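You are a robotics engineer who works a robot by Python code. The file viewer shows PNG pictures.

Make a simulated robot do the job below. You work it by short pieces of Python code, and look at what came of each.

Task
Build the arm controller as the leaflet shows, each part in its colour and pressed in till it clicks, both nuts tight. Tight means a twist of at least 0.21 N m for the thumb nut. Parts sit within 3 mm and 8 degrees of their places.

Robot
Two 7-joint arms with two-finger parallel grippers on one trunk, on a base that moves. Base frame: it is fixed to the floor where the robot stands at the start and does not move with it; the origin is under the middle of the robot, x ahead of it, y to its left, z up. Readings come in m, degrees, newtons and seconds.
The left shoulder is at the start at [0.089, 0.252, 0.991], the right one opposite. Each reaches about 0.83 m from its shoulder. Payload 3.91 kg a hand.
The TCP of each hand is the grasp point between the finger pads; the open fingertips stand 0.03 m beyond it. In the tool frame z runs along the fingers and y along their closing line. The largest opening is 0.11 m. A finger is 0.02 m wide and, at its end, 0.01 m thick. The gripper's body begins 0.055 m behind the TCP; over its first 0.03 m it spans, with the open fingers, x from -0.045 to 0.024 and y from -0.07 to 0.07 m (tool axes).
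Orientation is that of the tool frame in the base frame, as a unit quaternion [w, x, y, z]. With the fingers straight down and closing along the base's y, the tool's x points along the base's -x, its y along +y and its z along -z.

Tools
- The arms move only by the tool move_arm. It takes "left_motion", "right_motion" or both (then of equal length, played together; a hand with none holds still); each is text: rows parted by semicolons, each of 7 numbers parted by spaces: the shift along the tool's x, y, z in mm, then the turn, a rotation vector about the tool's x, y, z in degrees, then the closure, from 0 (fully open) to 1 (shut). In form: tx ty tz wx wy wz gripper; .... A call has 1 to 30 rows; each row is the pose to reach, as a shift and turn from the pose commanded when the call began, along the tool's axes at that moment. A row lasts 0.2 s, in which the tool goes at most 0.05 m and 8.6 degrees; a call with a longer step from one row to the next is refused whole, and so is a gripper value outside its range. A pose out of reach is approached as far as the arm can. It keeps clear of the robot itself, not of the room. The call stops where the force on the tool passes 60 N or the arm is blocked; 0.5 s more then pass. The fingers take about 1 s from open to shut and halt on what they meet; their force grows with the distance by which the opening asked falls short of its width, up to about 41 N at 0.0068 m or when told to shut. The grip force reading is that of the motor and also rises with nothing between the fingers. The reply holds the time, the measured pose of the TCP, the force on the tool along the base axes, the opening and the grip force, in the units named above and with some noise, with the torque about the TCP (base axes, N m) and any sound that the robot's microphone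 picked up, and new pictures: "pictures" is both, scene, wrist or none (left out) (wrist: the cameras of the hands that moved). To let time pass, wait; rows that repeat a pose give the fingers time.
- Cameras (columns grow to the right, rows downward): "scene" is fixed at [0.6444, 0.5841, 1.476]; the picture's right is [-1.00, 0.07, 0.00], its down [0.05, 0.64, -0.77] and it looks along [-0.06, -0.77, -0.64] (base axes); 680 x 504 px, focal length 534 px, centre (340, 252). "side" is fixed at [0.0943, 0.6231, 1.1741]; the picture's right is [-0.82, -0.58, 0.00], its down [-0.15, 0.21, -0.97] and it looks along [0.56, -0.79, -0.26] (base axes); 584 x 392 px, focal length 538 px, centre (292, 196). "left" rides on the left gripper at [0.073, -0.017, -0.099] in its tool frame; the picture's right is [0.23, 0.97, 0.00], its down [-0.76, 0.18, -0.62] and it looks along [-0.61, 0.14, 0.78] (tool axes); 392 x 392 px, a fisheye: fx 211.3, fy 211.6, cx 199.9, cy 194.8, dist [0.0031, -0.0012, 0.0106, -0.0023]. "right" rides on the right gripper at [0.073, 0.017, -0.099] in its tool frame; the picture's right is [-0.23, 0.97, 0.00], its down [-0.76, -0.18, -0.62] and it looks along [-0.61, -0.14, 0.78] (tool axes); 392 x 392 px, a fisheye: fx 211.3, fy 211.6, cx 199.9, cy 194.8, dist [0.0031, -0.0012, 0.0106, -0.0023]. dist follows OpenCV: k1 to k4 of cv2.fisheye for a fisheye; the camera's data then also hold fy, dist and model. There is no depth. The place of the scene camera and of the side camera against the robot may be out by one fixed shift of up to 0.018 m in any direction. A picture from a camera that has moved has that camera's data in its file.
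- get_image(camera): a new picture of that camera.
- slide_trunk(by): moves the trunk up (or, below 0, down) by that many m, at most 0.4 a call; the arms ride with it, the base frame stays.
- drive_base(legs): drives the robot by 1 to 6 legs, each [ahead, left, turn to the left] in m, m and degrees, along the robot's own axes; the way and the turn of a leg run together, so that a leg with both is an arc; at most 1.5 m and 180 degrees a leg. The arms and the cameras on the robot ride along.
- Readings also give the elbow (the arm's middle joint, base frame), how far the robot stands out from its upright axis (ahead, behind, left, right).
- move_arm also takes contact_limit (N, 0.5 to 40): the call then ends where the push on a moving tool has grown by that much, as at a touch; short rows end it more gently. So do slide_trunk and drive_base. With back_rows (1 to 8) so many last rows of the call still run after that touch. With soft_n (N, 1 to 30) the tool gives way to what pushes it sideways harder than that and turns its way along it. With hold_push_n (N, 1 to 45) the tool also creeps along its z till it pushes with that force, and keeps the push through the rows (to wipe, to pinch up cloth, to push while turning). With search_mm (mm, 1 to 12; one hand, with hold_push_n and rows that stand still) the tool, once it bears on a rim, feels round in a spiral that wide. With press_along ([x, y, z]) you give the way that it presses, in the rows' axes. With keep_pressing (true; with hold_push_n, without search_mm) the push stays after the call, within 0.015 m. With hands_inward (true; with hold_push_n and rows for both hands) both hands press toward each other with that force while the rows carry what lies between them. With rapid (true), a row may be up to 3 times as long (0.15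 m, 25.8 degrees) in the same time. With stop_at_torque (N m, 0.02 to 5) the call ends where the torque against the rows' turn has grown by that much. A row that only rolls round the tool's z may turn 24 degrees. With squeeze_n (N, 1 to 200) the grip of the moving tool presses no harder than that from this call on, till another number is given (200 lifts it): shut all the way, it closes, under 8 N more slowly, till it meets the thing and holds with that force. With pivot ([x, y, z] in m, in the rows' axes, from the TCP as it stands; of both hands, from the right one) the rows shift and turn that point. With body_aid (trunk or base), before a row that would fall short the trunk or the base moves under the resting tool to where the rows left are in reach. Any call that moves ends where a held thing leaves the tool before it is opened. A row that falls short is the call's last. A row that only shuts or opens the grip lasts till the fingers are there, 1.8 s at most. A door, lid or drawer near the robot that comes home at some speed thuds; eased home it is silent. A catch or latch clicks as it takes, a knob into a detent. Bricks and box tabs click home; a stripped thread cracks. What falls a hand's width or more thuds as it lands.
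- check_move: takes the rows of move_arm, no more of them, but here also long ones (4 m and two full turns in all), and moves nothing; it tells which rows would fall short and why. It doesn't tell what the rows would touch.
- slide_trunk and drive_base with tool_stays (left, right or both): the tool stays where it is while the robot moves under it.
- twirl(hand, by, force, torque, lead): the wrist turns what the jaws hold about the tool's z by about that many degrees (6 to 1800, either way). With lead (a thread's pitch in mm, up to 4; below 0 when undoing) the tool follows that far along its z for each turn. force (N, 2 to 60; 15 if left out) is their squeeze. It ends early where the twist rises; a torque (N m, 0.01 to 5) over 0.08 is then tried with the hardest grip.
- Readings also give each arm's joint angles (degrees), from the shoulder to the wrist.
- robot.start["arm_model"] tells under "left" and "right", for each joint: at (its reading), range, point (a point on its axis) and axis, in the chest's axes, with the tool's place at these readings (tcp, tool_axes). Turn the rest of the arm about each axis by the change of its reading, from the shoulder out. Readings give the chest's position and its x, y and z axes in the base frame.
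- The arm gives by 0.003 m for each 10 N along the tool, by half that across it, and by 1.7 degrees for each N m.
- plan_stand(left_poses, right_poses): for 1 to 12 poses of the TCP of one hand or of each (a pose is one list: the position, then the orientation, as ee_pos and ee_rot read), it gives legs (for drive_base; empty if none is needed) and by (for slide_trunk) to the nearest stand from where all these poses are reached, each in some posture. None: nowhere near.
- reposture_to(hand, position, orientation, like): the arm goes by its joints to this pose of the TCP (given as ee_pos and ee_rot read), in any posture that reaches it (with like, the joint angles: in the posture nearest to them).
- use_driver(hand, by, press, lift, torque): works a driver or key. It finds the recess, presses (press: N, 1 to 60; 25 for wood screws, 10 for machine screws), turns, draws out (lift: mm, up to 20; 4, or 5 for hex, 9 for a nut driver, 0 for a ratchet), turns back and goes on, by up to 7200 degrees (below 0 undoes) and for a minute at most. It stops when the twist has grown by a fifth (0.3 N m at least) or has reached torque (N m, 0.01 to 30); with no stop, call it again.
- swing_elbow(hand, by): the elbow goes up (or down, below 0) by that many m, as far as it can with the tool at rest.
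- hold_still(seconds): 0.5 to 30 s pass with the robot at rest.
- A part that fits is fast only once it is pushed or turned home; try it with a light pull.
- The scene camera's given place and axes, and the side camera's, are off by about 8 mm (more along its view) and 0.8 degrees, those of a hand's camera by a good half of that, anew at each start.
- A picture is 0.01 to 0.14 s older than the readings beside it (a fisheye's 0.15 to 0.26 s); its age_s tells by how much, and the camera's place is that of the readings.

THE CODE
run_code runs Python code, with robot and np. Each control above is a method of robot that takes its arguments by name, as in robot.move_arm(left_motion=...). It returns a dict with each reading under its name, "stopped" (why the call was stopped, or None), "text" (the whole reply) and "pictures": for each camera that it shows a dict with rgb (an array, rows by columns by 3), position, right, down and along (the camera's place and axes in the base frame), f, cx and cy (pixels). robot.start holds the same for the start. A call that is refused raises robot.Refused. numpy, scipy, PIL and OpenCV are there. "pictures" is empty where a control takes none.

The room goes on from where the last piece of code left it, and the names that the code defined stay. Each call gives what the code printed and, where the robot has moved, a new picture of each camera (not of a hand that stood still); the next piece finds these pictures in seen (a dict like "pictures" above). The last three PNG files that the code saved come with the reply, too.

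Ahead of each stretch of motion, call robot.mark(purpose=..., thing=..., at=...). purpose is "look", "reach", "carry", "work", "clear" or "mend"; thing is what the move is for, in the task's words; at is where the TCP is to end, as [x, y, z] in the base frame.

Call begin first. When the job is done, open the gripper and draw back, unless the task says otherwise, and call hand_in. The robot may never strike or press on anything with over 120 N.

Request:
begin()

```text
The code runs in /workdir/runs/start0.
clock: 0.0
left_ee_pos: [0.4254, -0.0732, 1.1329]
left_ee_rot: [0.0, -0.001, 1.0, 0.0]
left_wrist_force: [0.3, -0.5, -0.1]
left_moment: [0.01, 0.0, 0.02]
left_width: 0.1103
left_gripper_force: 0.0
left_joint angles: [159.7, -5.4, -71.9, 64.4, -63.4, 115.2, -98.6]
left_elbow: [0.3573, 0.1913, 1.1827]
right_ee_pos: [0.3235, -0.4002, 1.1531]
right_ee_rot: [0.001, -0.001, 1.0, 0.0]
right_wrist_force: [-0.5, -0.4, 0.4]
right_moment: [0.02, 0.01, -0.03]
right_width: 0.1101
right_gripper_force: 0.2
right_joint angles: [49.0, 127.8, 24.4, 102.5, 138.7, -112.2, 26.9]
right_elbow: [0.0703, -0.5058, 1.2069]
trunk travel left (down, up): [-0.25, 0.264]
robot x, y, heading: [0.0026, -0.0004, 0.1]
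stands out: [0.473, 0.321, 0.312, 0.587]
chest position: [0.0728, 0.0001, 1.0017]
chest axes: [[0.8068, 0.0, -0.5908], [0.0, 1.0, 0.0], [0.5908, 0.0, 0.8068]]
at 0 s; pictures: scene, right, left, side
```

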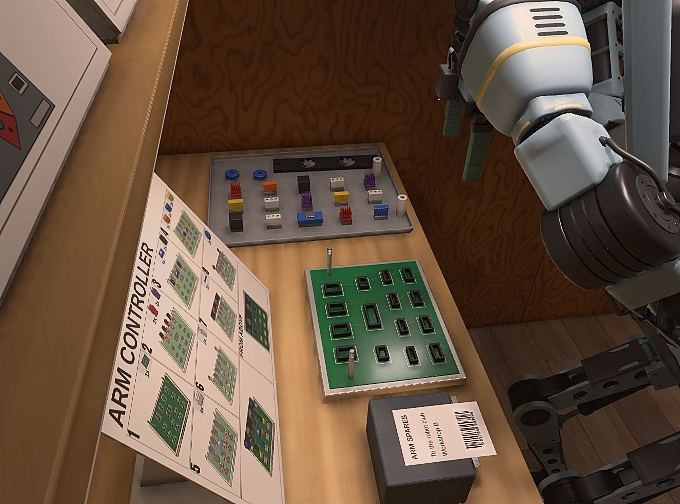

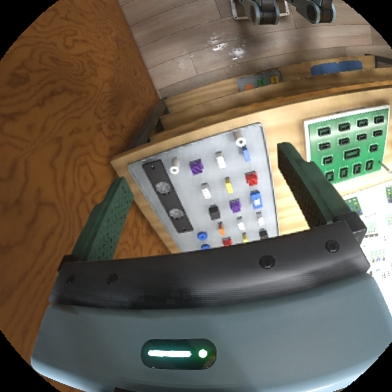

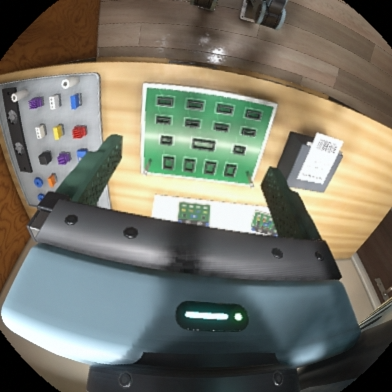

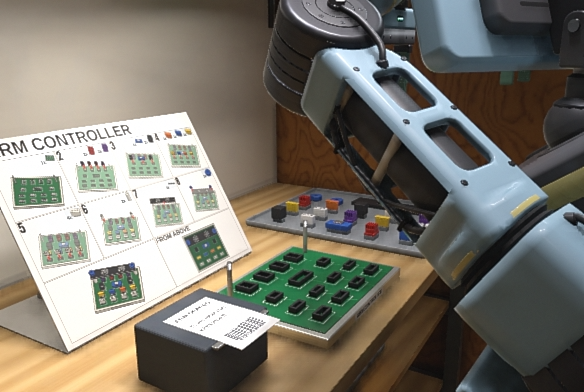

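```python
from PIL import Image
import cv2, json
print(robot.start.keys())
for k,v in robot.start['pictures'].items():
    print(k,{a:(b if a!='rgb' else b.shape) for a,b in v.items()})
print(json.dumps(robot.start['arm_model'],default=str))
def up(img,box,s,name):
    x0,y0,x1,y1=box
    im=Image.fromarray(img[y0:y1,x0:x1]).resize((int((x1-x0)*s),int((y1-y0)*s)),Image.LANCZOS)
    im.save(name); return im
P=robot.start['pictures']
up(P['side']['rgb'],(0,100,270,360),4,'a.png')
up(P['scene']['rgb'],(195,135,425,255),5,'b.png')
im=up(P['scene']['rgb'],(90,160,300,504),4,'c.png'); im.rotate(-90,expand=True).save('c.png')
```

```text
dict_keys(['stopped', 'text', 'clock', 'left_ee_pos', 'left_ee_rot', 'left_wrist_force', 'left_moment', 'left_width', 'left_gripper_force', 'left_joint angles', 'left_elbow', 'right_ee_pos', 'right_ee_rot', 'right_wrist_force', 'right_moment', 'right_width', 'right_gripper_force', 'right_joint angles', 'right_elbow', 'trunk travel left (down, up)', 'robot x, y, heading', 'stands out', 'chest position', 'chest axes', 'pictures', 'arm_model'])
scene {'position': array([0.6444, 0.5841, 1.476 ]), 'right': array([-0.9972,  0.0744,  0.    ]), 'down': array([ 0.0477,  0.6392, -0.7676]), 'along': array([-0.0571, -0.7655, -0.6409]), 'f': 533.7, 'cx': 340.0, 'cy': 252.0, 'age_s': 0.08, 'rgb': (504, 680, 3)}
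right {'position': array([ 0.2511, -0.3816,  1.2528]), 'right': array([2.265e-01, 9.740e-01, 9.000e-04]), 'down': array([ 0.7616, -0.1777,  0.6232]), 'along': array([ 0.6071, -0.1405, -0.7821]), 'f': 211.3, 'cx': 199.9, 'cy': 194.8, 'fy': 211.6, 'dist': array([ 0.0031, -0.0012,  0.0106, -0.0023]), 'model': 'fisheye', 'age_s': 0.203, 'rgb': (392, 392, 3)}
left {'position': array([ 0.3555, -0.0901,  1.2336]), 'right': array([-0.2296,  0.9733, -0.0018]), 'down': array([0.7607, 0.1806, 0.6234]), 'along': array([ 0.6071,  0.1418, -0.7819]), 'f': 211.3, 'cx': 199.9, 'cy': 194.8, 'fy': 211.6, 'dist': array([ 0.0031, -0.0012,  0.0106, -0.0023]), 'model': 'fisheye', 'age_s': 0.208, 'rgb': (392, 392, 3)}
side {'position': array([0.0943, 0.6231, 1.1741]), 'right': array([-0.8157, -0.5785,  0.    ]), 'down': array([-0.1508,  0.2126, -0.9654]), 'along': array([ 0.5585, -0.7874, -0.2607]), 'f': 538.5, 'cx': 292.0, 'cy': 196.0, 'age_s': 0.111, 'rgb': (392, 584, 3)}
{"left": {"at": [159.7, -5.45, -71.92, 64.4, -63.4, 115.16, -98.59], "range": [[-66.0, 170.0], [-23.0, 147.0], [-147.0, 147.0], [2.0, 144.0], [-164.0, 164.0], [-115.0, 115.0], [-172.0, 172.0]], "point": [[0.02, 0.182, 0.0], [0.02, 0.252, 0.0], [0.0545, 0.2425, 0.0932], [0.1253, 0.192, 0.3114], [0.1249, 0.1138, 0.3781], [0.0953, -0.0731, 0.4667], [0.1278, -0.0731, 0.4223]], "axis": [[0.0, -1.0, 0.0], [-0.9379, 0.0, 0.3469], [-0.3453, 0.0949, -0.9337], [0.8814, -0.3089, -0.3574], [0.1415, 0.8945, -0.4241], [0.7976, 0.1507, 0.584], [-0.5908, 0.0007, 0.8068]], "slides": [false, false, false, false, false, false, false], "tcp": [0.2076, -0.0732, 0.3134], "tool_axes": [[-0.8068, -0.0014, -0.5908], [-0.0007, 1.0, -0.0014], [0.5908, -0.0007, -0.8068]]}, "right": {"at": [48.99, 127.77, 24.43, 102.52, 138.7, -112.19, 26.87], "range":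 [[-66.0, 170.0], [-23.0, 147.0], [-147.0, 147.0], [2.0, 144.0], [-164.0, 164.0], [-115.0, 115.0], [-172.0, 172.0]], "point": [[0.02, -0.182, 0.0], [0.02, -0.252, 0.0], [-0.0261, -0.3309, 0.0401], [-0.1233, -0.5075, 0.1608], [-0.0911, -0.4878, 0.2564], [0.0014, -0.4003, 0.422], [0.0339, -0.4004, 0.3777]], "axis": [[0.0, -1.0, 0.0], [-0.6561, 0.0, -0.7546], [-0.4622, -0.7905, 0.4019], [-0.8145, 0.5576, 0.1601], [0.4425, 0.4187, 0.793], [0.3643, -0.892, 0.2677], [0.5916, -0.0004, -0.8062]], "slides": [false, false, false, false, false, false, false], "tcp": [0.1138, -0.4004, 0.2689], "tool_axes": [[-0.8062, -0.0002, -0.5916], [0.0001, 1.0, -0.0004], [0.5916, -0.0004, -0.8062]]}}
at 0 s; pictures: a.png, b.png, c.png
```

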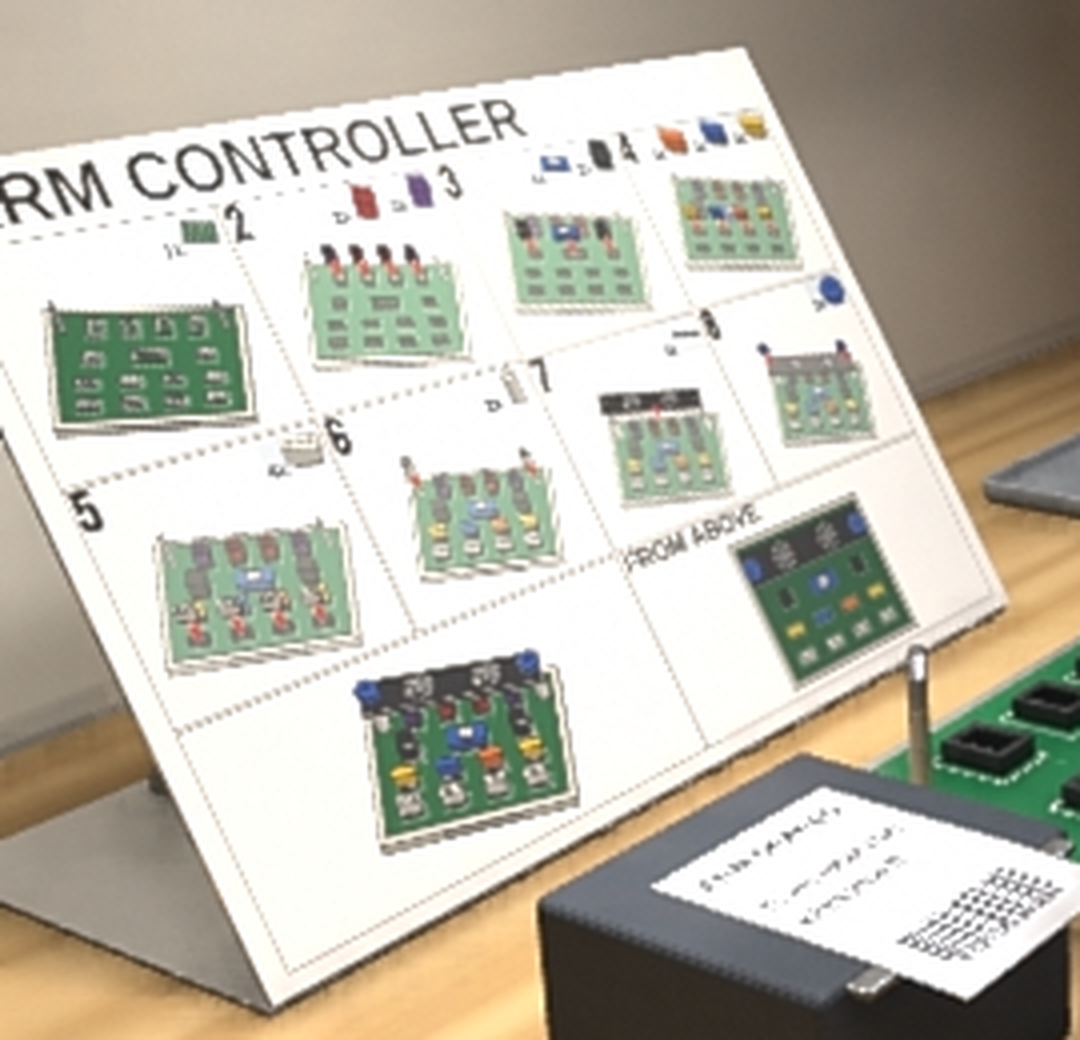

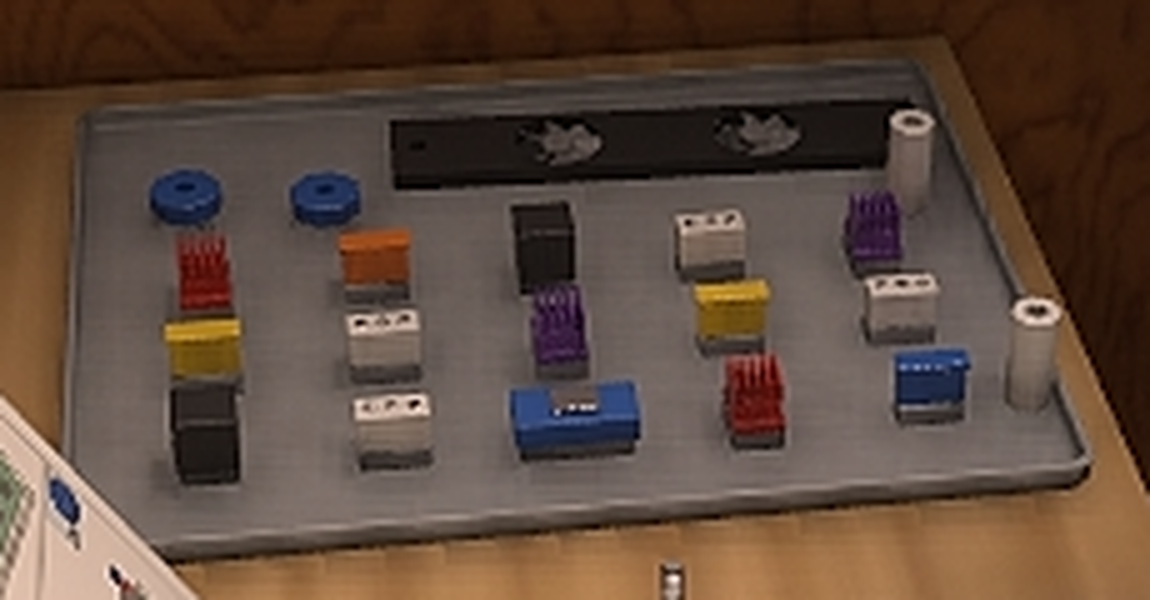

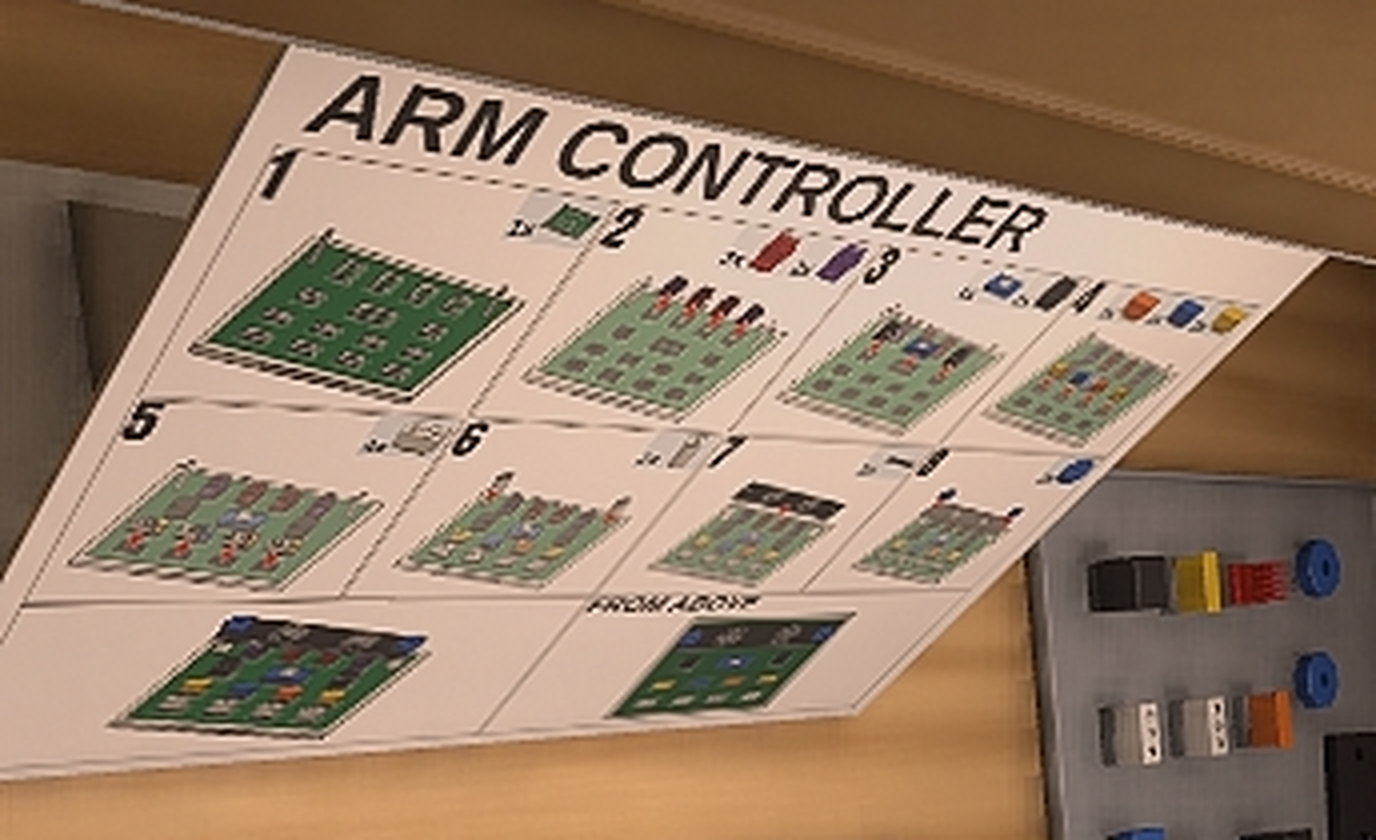

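```python
def avg(cam,n=8):
    ims=[];
    for i in range(n):
        r=robot.get_image(camera=cam)
        p=r['pictures'][cam]; ims.append(p['rgb'].astype(np.float32))
    q=dict(p); q['rgb']=np.clip(np.mean(ims,0),0,255).astype(np.uint8); q['f32']=np.mean(ims,0); q['std']=np.std(ims,0).mean()
    return q
import time
t=time.time()
S0={c:avg(c,8) for c in ['scene','side','left','right']}
print(time.time()-t,[S0[c]['std'] for c in S0])
def rect(img,src,W,H,name):
    M=cv2.getPerspectiveTransform(np.float32(src),np.float32([[0,0],[W,0],[W,H],[0,H]]))
    o=cv2.warpPerspective(img,M,(W,H),flags=cv2.INTER_LANCZOS4)
    Image.fromarray(o).save(name); return o
rect(S0['side']['rgb'],[[-32,145],[186,111],[252,252],[68,353]],1500,1100,'a.png')
rect(S0['scene']['rgb'],[[100,432],[154,172],[269,290],[287,540]],1500,1100,'b.png')
up(S0['scene']['rgb'],(290,235,480,410),6,'c.png')
```

```text
21.445961236953735 [np.float32(0.68952054), np.float32(0.7046455), np.float32(3.200262), np.float32(2.9133458)]
at 0 s; pictures: a.png, b.png, c.png
```

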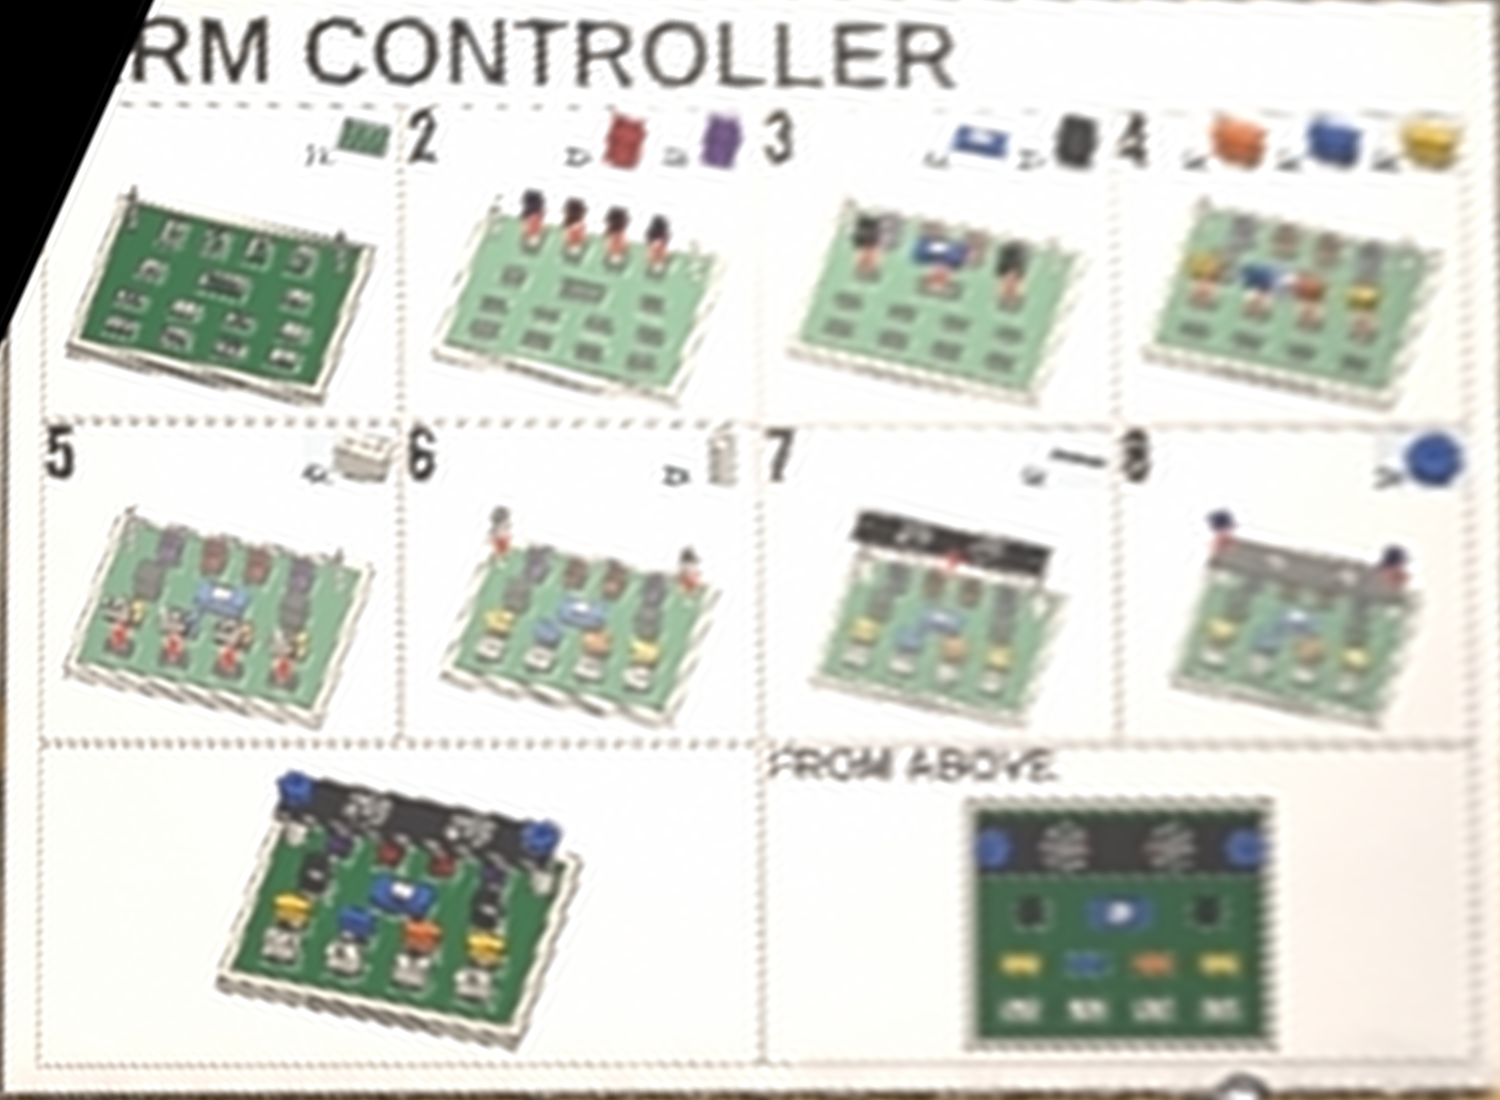

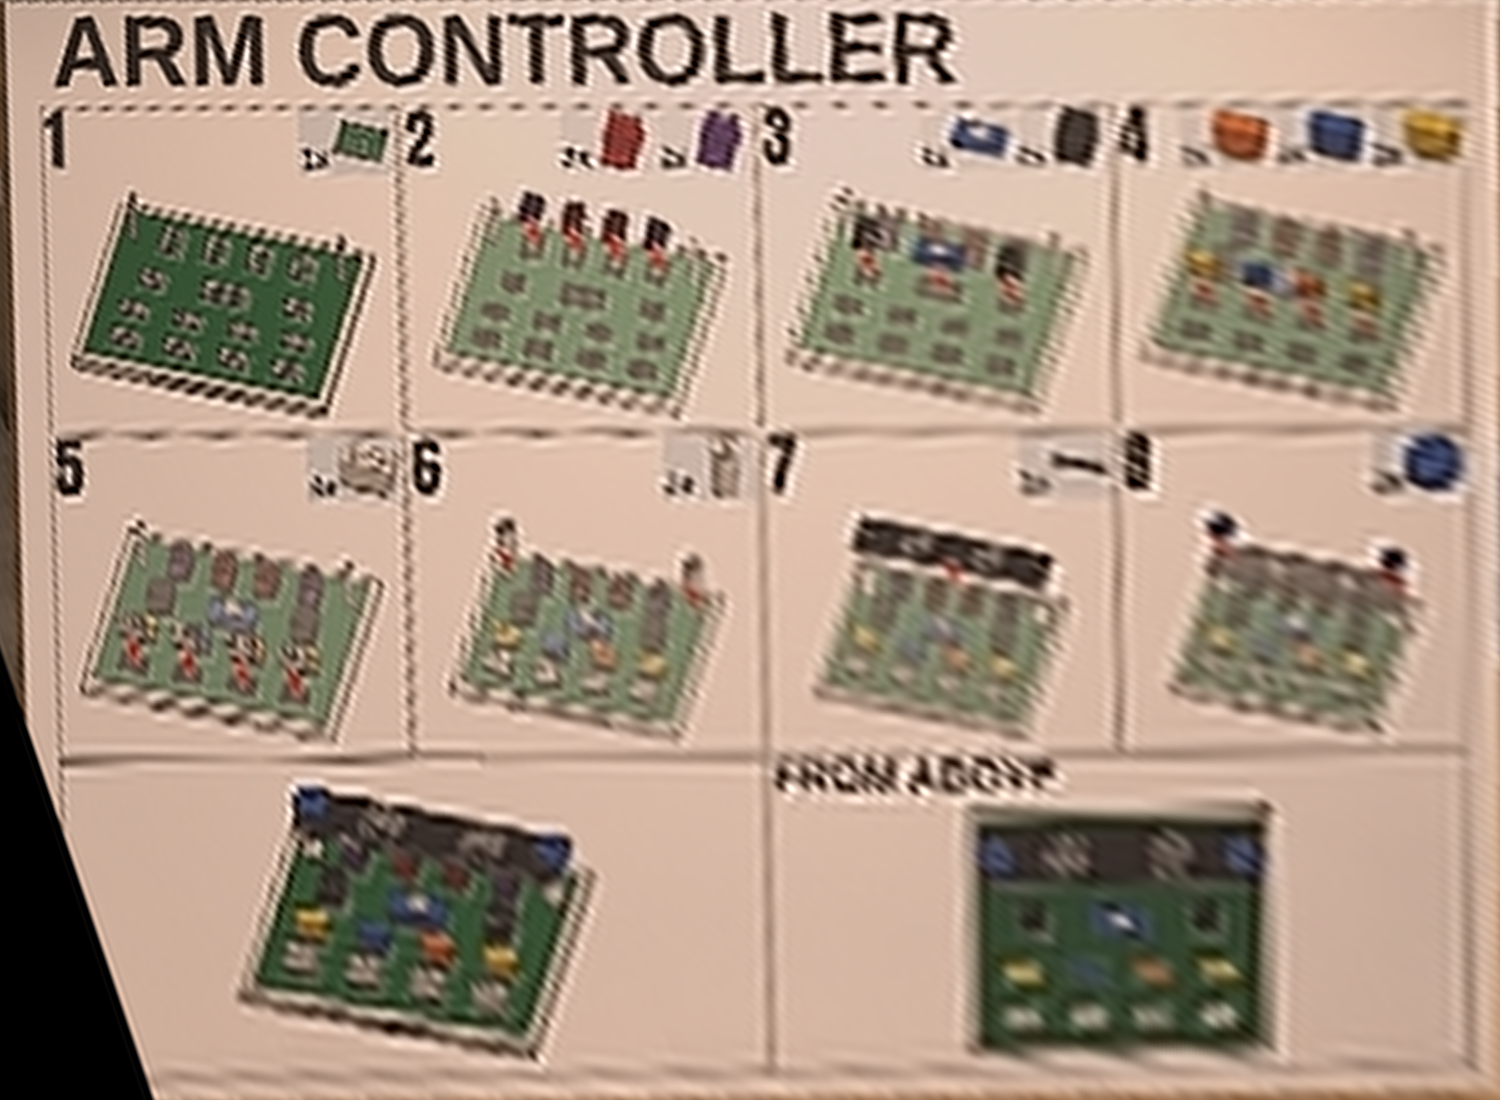

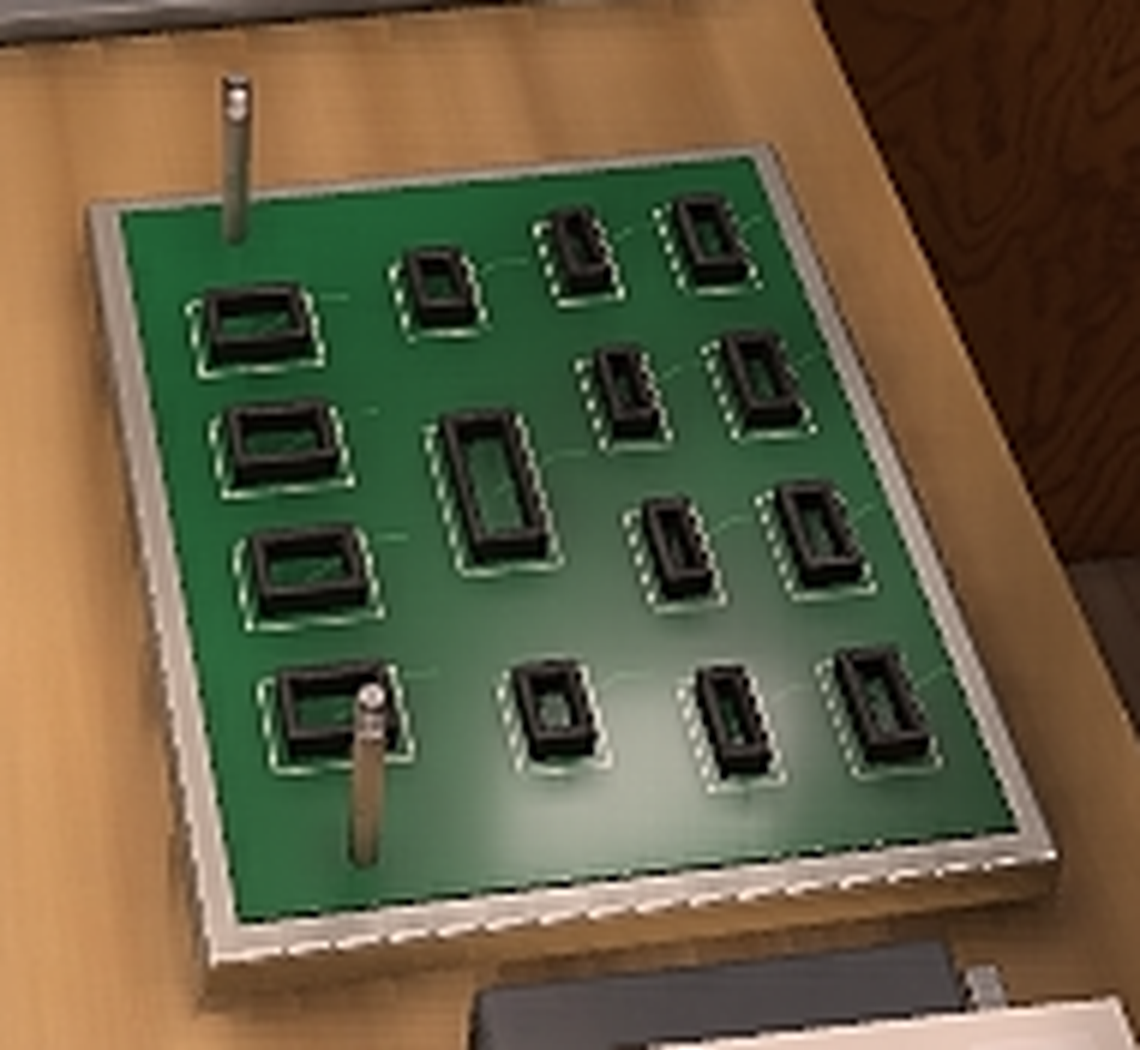

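```python
up(S0['left']['rgb'],(125,70,295,200),7,'a.png')
up(S0['right']['rgb'],(120,100,392,270),5,'b.png')
up(S0['side']['rgb'],(200,170,440,360),6,'c.png')
```

```text
at 0 s; pictures: a.png, b.png, c.png
```

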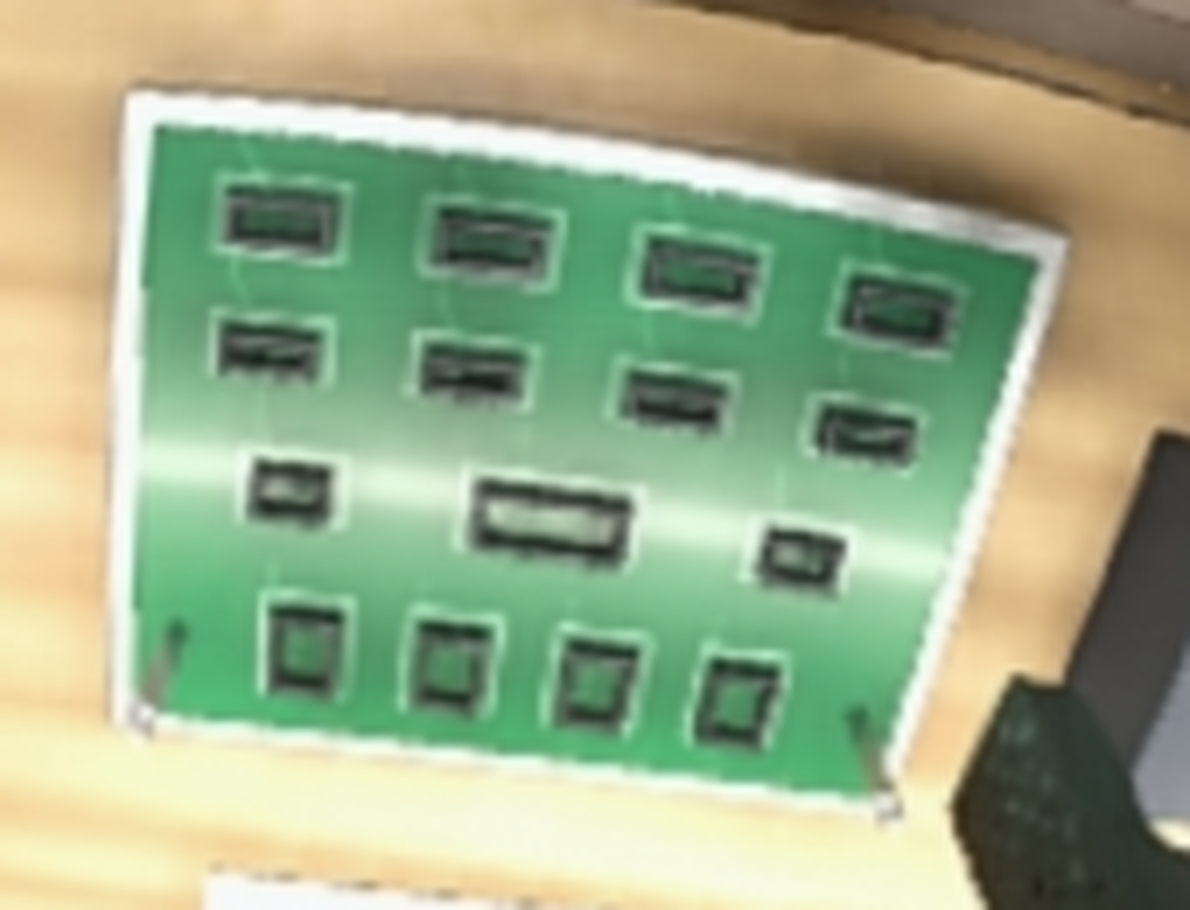

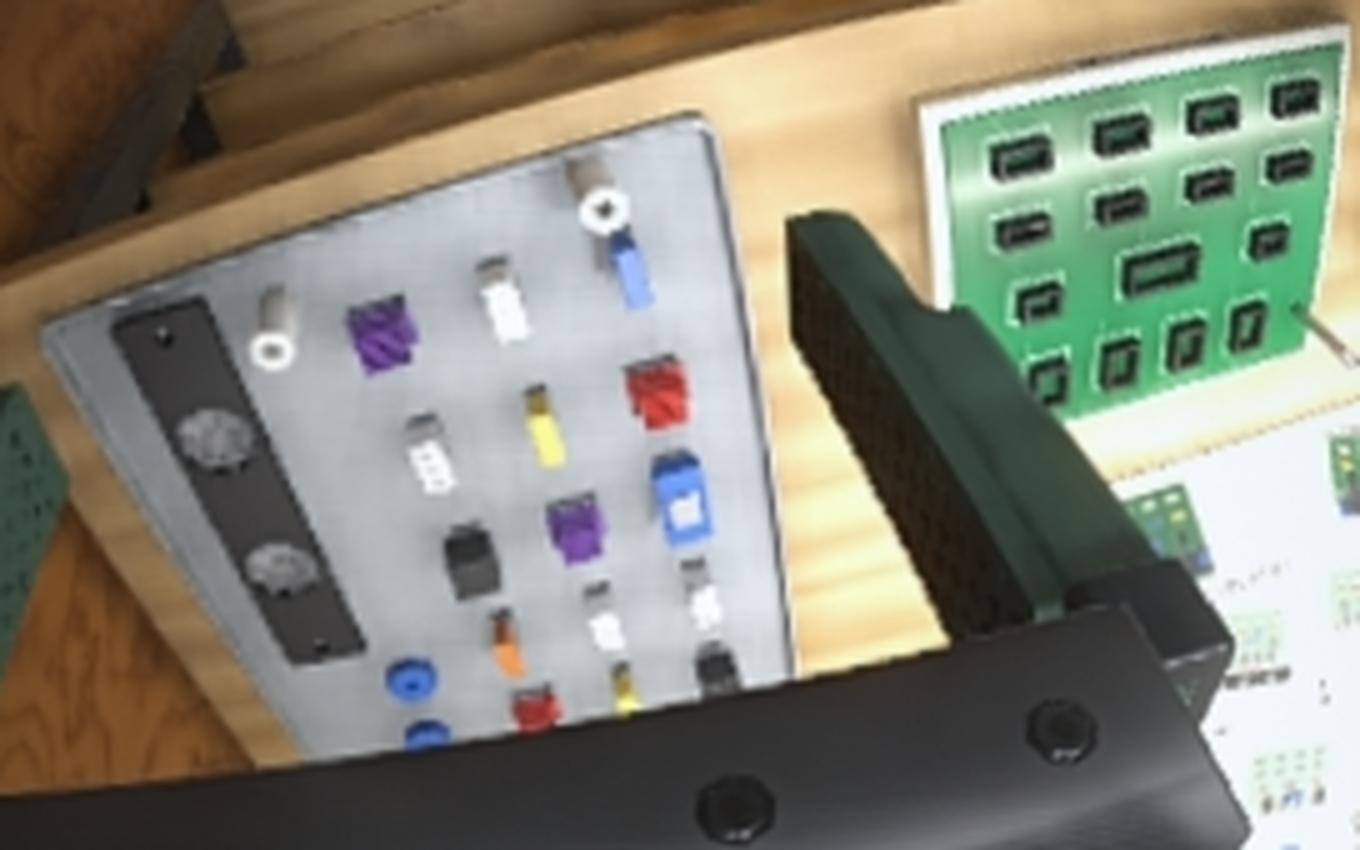

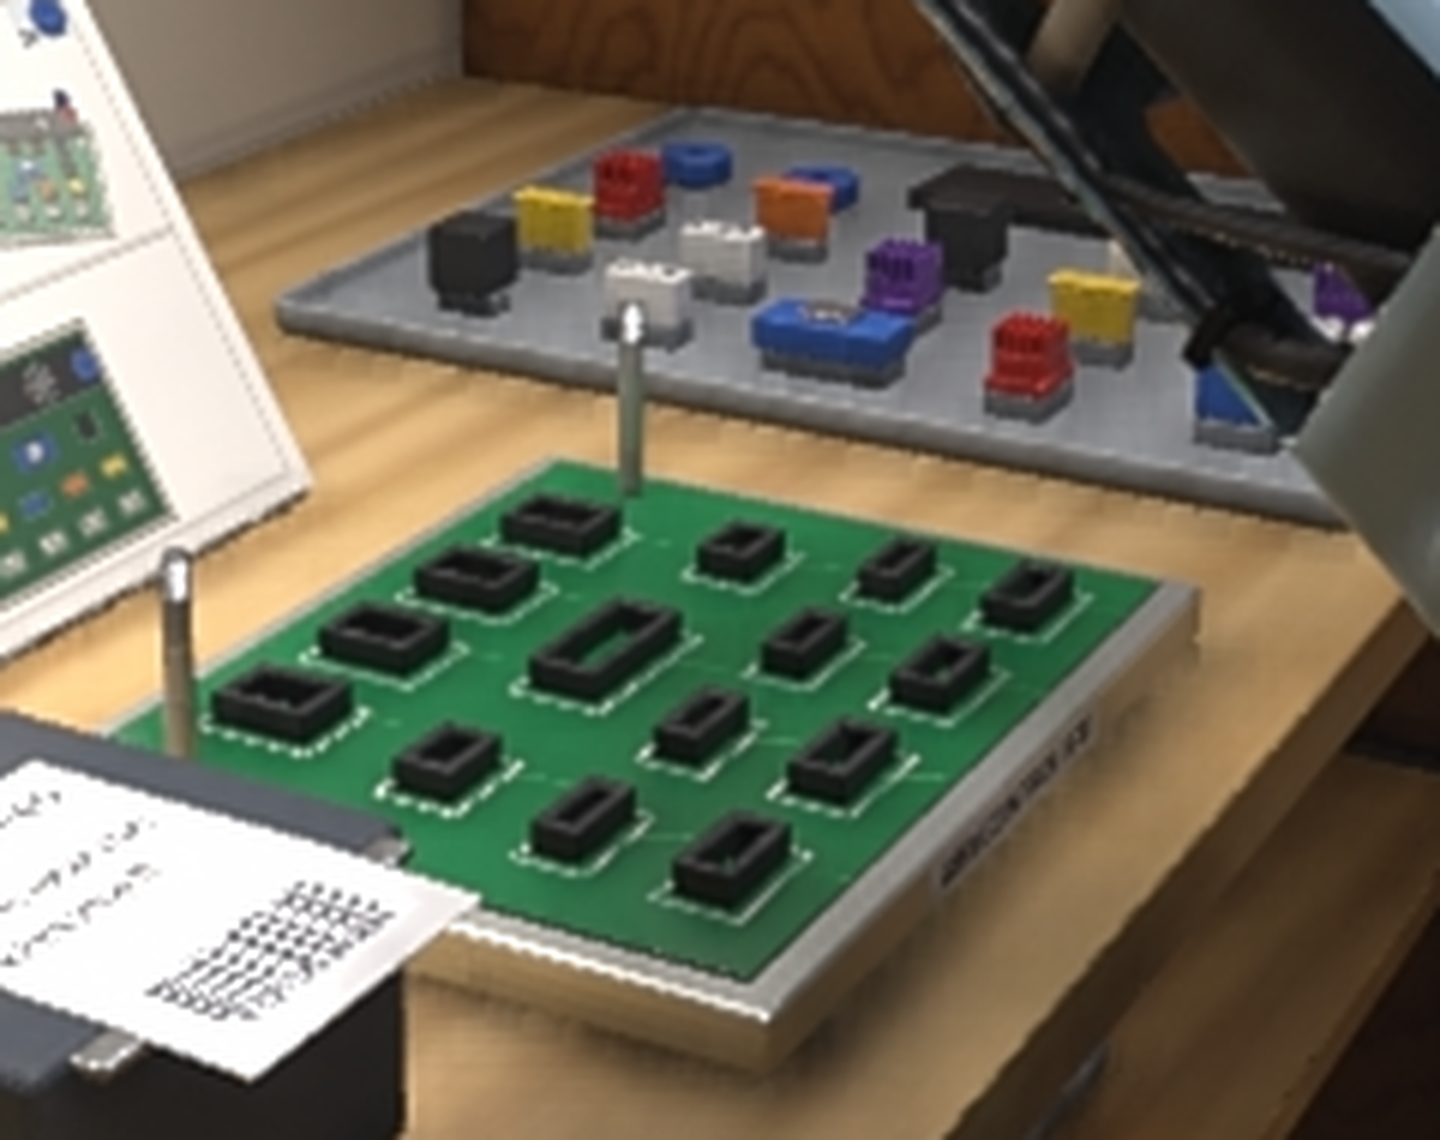

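```python
from scipy.spatial.transform import Rotation as Rot
from scipy.optimize import least_squares
np.set_printoptions(precision=4,suppress=True,linewidth=160)
def camR(p):
    R=np.array([p['right'],p['down'],p['along']],float).T
    U,_,V=np.linalg.svd(R); return U@V
def proj_c(p,Xc):
    Xc=np.atleast_2d(Xc)
    if p.get('model')=='fisheye':
        r=np.hypot(Xc[:,0],Xc[:,1])+1e-12; th=np.arctan2(r,Xc[:,2]); k=p['dist']
        td=th*(1+k[0]*th**2+k[1]*th**4+k[2]*th**6+k[3]*th**8)
        return np.c_[p['f']*td*Xc[:,0]/r+p['cx'],p['fy']*td*Xc[:,1]/r+p['cy']]
    return np.c_[p['f']*Xc[:,0]/Xc[:,2]+p['cx'],p['f']*Xc[:,1]/Xc[:,2]+p['cy']]
def ray_c(p,uv):
    u,v=uv
    if p.get('model')=='fisheye':
        a=(u-p['cx'])/p['f']; b=(v-p['cy'])/p['fy']; td=np.hypot(a,b)+1e-12; th=td; k=p['dist']
        for i in range(10): th=td/(1+k[0]*th**2+k[1]*th**4+k[2]*th**6+k[3]*th**8)
        return np.array([np.sin(th)*a/td,np.sin(th)*b/td,np.cos(th)])
    d=np.array([(u-p['cx'])/p['f'],(v-p['cy'])/p['f'],1]); return d/np.linalg.norm(d)
crop={'scene':(290,235,6),'left':(125,70,7),'right':(120,100,5),'side':(200,170,6),'sceneT':(195,135,5)}
O={}
def add(name,**kw):
    for c,(X,Y) in kw.items():
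        x0,y0,s=crop[c]; O.setdefault(name,{})[c.replace('T','')]=(x0+X/s,y0+Y/s)
add('Gfr',scene=(120,212),side=(555,459))
add('Gnr',scene=(753,155),left=(155,124),right=(942,122),side=(1168,583))
add('Gnl',scene=(1018,830),left=(1037,260),right=(1344,42),side=(752,980))
add('Gfl',scene=(240,922),right=(1303,345))
def addrow(pre,sc,le,ri,si):
    for i in range(len(sc)): add(pre+str(i),scene=sc[i],left=le[i],right=ri[i],side=si[i])
addrow('T',[(710,230),(758,370),(820,523),(882,693)],[(280,218),(492,243),(698,273),(897,311)],[(1023,160),(1123,135),(1214,115),(1297,98)],[(1028,582),(940,660),(843,745),(733,840)])
addrow('F',[(578,240),(625,381),(678,538),(733,710)],[(270,350),(472,372),(673,402),(865,434)],[(1024,232),(1122,207),(1211,186),(1290,166)],[(897,556),(806,631),(702,713),(583,803)])
addrow('M',[(438,277),(494,476),(553,700)],[(290,492),(550,523),(800,560)],[(1040,303),(1162,271),(1271,242)],[(740,540),(605,637),(447,750)])
addrow('D',[(256,313),(283,433),(310,562),(337,700)],[(305,650),(450,667),(595,685),(736,703)],[(1049,383),(1120,364),(1186,346),(1248,328)],[(561,513),(476,567),(384,625),(284,690)])
add('S0t',scene=(237,82),left=(140,720),side=(632,308)); add('S1t',scene=(372,693),left=(886,805),side=(177,555))
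add('S0b',scene=(235,238),left=(178,630),side=(630,490)); add('S1b',scene=(365,858),left=(857,715),right=(1298,310))
add('sp1',sceneT=(1036,311),right=(604,210)); add('sp2',sceneT=(911,121),right=(273,351))
add('nut1',sceneT=(325,187),right=(411,680),side=(823,176)); add('nut2',sceneT=(185,184),side=(697,153))
add('fuseB',sceneT=(932,358),right=(633,285))
add('red1',sceneT=(754,370),right=(660,405),side=(1030,322))
add('ctrl',sceneT=(575,398),right=(686,511),side=(832,313))
add('term1',sceneT=(391,404),right=(707,610),side=(648,268))
add('rel1',sceneT=(203,398),side=(472,221))
add('term2',sceneT=(901,283),right=(507,318))
add('fuseY1',sceneT=(732,288),right=(548,445),side=(1094,277))
add('pur1',sceneT=(557,298),right=(580,540),side=(903,250))
add('term3',sceneT=(382,319),right=(607,633),side=(722,229))
add('fuseY2',sceneT=(203,328),side=(553,192))
add('pur2',sceneT=(873,203),right=(384,350))
add('term4',sceneT=(709,219),right=(432,470))
add('rel2',sceneT=(541,214),right=(473,573))
add('fuseO',sceneT=(375,238),right=(510,659),side=(793,182))
add('red2',sceneT=(202,247),side=(628,158))
add('fanA',sceneT=(757,132),right=(216,439)); add('fanB',sceneT=(558,142),right=(281,569)); add('holeB',sceneT=(417,146),right=(320,648))
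cams=['scene','side','left','right']; names=list(O)
def tri(obs):
    A=np.zeros((3,3));b=np.zeros(3)
    for o,d in obs:
        M=np.eye(3)-np.outer(d,d);A+=M;b+=M@o
    return np.linalg.solve(A,b)
X0=np.array([tri([(S0[c]['position'],camR(S0[c])@ray_c(S0[c],uv)) for c,uv in O[n].items()]) for n in names])
sig={'scene':(0.012,0.8),'side':(0.012,0.8),'left':(0.003,0.35),'right':(0.003,0.35)}
def res(x):
    r=[];X=x[24:].reshape(-1,3)
    for i,c in enumerate(cams):
        d=x[6*i:6*i+6]; R=Rot.from_rotvec(d[3:]).as_matrix()@camR(S0[c]); t=S0[c]['position']+d[:3]
        r+=list(d[:3]/sig[c][0])+list(d[3:]/np.radians(sig[c][1]))
        idx=[j for j,n in enumerate(names) if c in O[n]]
        r+=list(((proj_c(S0[c],(X[idx]-t)@R)-np.array([O[names[j]][c] for j in idx]))/0.4).ravel())
    return np.array(r)
s=least_squares(res,np.r_[np.zeros(24),X0.ravel()],loss='soft_l1',x_scale=0.01)
print(np.sqrt(np.mean(s.fun**2)))
for i,c in enumerate(cams): print(c,s.x[6*i:6*i+3]*1000,np.degrees(s.x[6*i+3:6*i+6]))
W0={n:s.x[24:].reshape(-1,3)[j] for j,n in enumerate(names)}
for n in names: print(n,W0[n])
ba0=s.x.copy()
```

```text
0.6551202394956243
scene [ -1.6689 -12.3292  -0.3127] [0.3466 0.6059 0.607 ]
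side [-10.9255   4.8658  -8.8121] [-0.218  -0.7213  0.1237]
left [0.7435 0.3472 6.282 ] [0.1319 0.0817 0.1831]
right [-0.1135 -0.0893 -3.38  ] [-0.3761  0.0105 -0.7894]
Gfr [ 0.6443 -0.1566  0.817 ]
Gnr [ 0.4448 -0.1757  0.8148]
Gnl [0.4218 0.084  0.8135]
Gfl [0.6201 0.1018 0.8153]
T0 [ 0.4662 -0.1339  0.823 ]
T1 [ 0.4612 -0.074   0.8223]
T2 [ 0.4553 -0.0144  0.8223]
T3 [0.45   0.0453 0.8226]
F0 [ 0.5064 -0.1306  0.823 ]
F1 [ 0.5006 -0.0709  0.8226]
F2 [ 0.4951 -0.0107  0.8225]
F3 [0.49   0.0489 0.8225]
M0 [ 0.5504 -0.1169  0.8228]
M1 [ 0.5428 -0.0366  0.8226]
M2 [0.5358 0.0431 0.8223]
D0 [ 0.605  -0.1039  0.8233]
D1 [ 0.6004 -0.0558  0.8231]
D2 [ 0.596 -0.008  0.823]
D3 [0.5918 0.0395 0.8226]
S0t [ 0.6086 -0.1471  0.8753]
S1t [0.5875 0.0813 0.8747]
S0b [ 0.6095 -0.1463  0.8164]
S1b [0.5887 0.0854 0.817 ]
sp1 [ 0.4469 -0.344   0.8451]
sp2 [ 0.4812 -0.4998  0.8457]
nut1 [ 0.7521 -0.5008  0.817 ]
nut2 [ 0.8175 -0.5059  0.8172]
fuseB [ 0.4919 -0.3343  0.8301]
red1 [ 0.5661 -0.329   0.83  ]
ctrl [ 0.6407 -0.3206  0.8239]
term1 [ 0.7154 -0.3135  0.8294]
rel1 [ 0.7904 -0.3088  0.8372]
term2 [ 0.4979 -0.394   0.8281]
fuseY1 [ 0.5717 -0.3873  0.8318]
pur1 [ 0.6463 -0.3814  0.8312]
term3 [ 0.7212 -0.3742  0.8293]
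fuseY2 [ 0.7951 -0.366   0.8336]
pur2 [ 0.5027 -0.4539  0.8304]
term4 [ 0.5778 -0.4478  0.8286]
rel2 [ 0.6522 -0.4421  0.836 ]
fuseO [ 0.7259 -0.4334  0.8329]
red2 [ 0.8009 -0.4275  0.8337]
fanA [ 0.5475 -0.5572  0.8077]
fanB [ 0.6444 -0.5522  0.8081]
holeB [ 0.7121 -0.5487  0.8101]
at 0 s; pictures: none, as the robot has not moved
```

```python
def Rdown(psi): return Rot.from_euler('z',psi,degrees=True).as_matrix()@np.diag([-1.,1,-1])
def q_of(R):
    x,y,z,w=Rot.from_matrix(R).as_quat(); return [w,x,y,z]
def R_of(q): return Rot.from_quat([q[1],q[2],q[3],q[0]]).as_matrix()
def pose(p,psi): return [float(v) for v in list(p)+q_of(Rdown(psi))]
for pb in (95,-85):
    ps=[pose([0.8175,-0.506,0.835],5),pose([0.79,-0.309,0.84],5),pose([0.447,-0.344,0.85],5),pose([0.481,-0.5,0.85],5),pose([0.8,-0.43,0.92],5),
        pose([0.45,0.045,0.85],pb),pose([0.466,-0.134,0.85],pb),pose([0.588,0.083,0.95],pb),pose([0.605,-0.104,0.85],pb),pose([0.592,0.04,0.85],pb)]
    try:
        r=robot.plan_stand(right_poses=ps); print(pb,r if not isinstance(r,dict) else {k:v for k,v in r.items() if k!='pictures'})
    except Exception as e: print(e)
```

```text
95 {'stopped': None, 'text': 'legs: None\nby: None', 'legs': None, 'by': None}
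-85 {'stopped': None, 'text': 'legs: None\nby: None', 'legs': None, 'by': None}
at 0 s; pictures: scene, side
```

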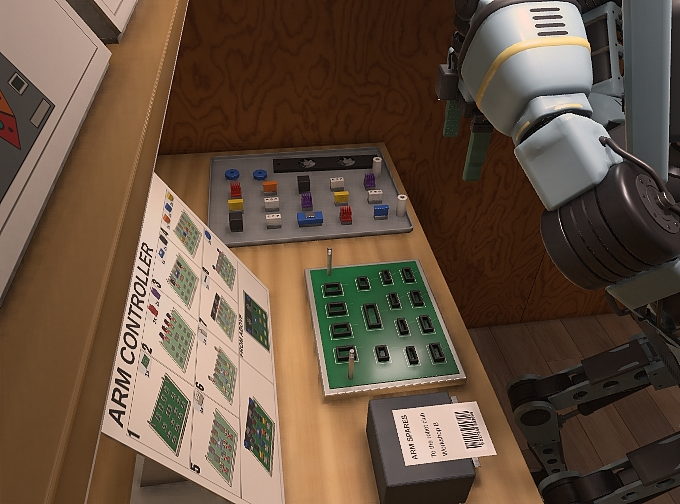

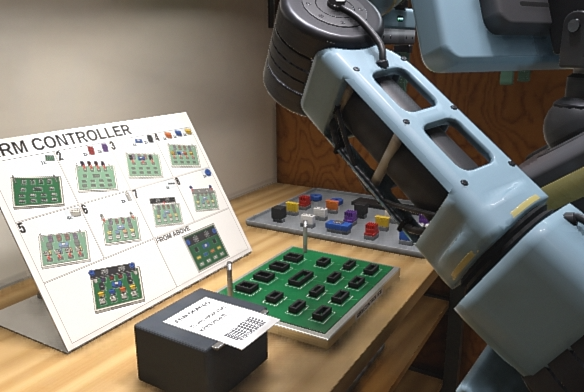

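```python
def ps_(ps,hand='right'):
    try:
        r=robot.plan_stand(**{hand+'_poses':ps}); return r['legs'],r['by']
    except Exception as e: return str(e)
t=time.time()
for p,psi in [([0.8175,-0.506,0.835],5),([0.79,-0.309,0.84],5),([0.80,-0.4275,0.84],5),([0.72,-0.43,0.84],5),([0.646,-0.38,0.84],5),([0.447,-0.344,0.85],5),([0.481,-0.5,0.85],5),([0.45,0.045,0.85],95),([0.45,0.045,0.85],-85),([0.45,0.045,0.85],5),([0.588,0.083,0.95],95),([0.588,0.083,0.95],-85),([0.592,0.04,0.85],95),([0.592,0.04,0.85],-85),([0.605,-0.104,0.85],95),([0.605,-0.104,0.85],-85)]:
    print(p,psi,ps_([pose(p,psi)]))
print(time.time()-t)
```

```text
[0.8175, -0.506, 0.835] 5 ([[0.075, -0.3, 0.0], [0.0, 0.0, 60.0]], 0.0)
[0.79, -0.309, 0.84] 5 ([[0.075, -0.075, 0.0], [0.0, 0.0, 30.0]], 0.0)
[0.8, -0.4275, 0.84] 5 ([[0.075, -0.225, 0.0], [0.0, 0.0, 30.0]], 0.0)
[0.72, -0.43, 0.84] 5 ([[0.075, -0.075, 0.0], [0.0, 0.0, 15.0]], 0.0)
[0.646, -0.38, 0.84] 5 ([[0.075, 0.0, 0.0]], 0.0)
[0.447, -0.344, 0.85] 5 ([], 0.0)
[0.481, -0.5, 0.85] 5 ([], 0.0)
[0.45, 0.045, 0.85] 95 ([], 0.0)
[0.45, 0.045, 0.85] -85 ([], 0.0)
[0.45, 0.045, 0.85] 5 ([], 0.0)
[0.588, 0.083, 0.95] 95 ([[0.075, 0.075, 0.0]], 0.0)
[0.588, 0.083, 0.95] -85 ([[0.075, 0.075, 0.0]], 0.0)
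[0.592, 0.04, 0.85] 95 ([[0.0, 0.0, 15.0]], 0.0)
[0.592, 0.04, 0.85] -85 ([[0.0, 0.0, 15.0]], 0.0)
[0.605, -0.104, 0.85] 95 ([[0.075, 0.0, 0.0]], 0.0)
[0.605, -0.104, 0.85] -85 ([[0.075, 0.0, 0.0]], 0.0)
6.794426679611206
at 0 s; pictures: scene, side
```

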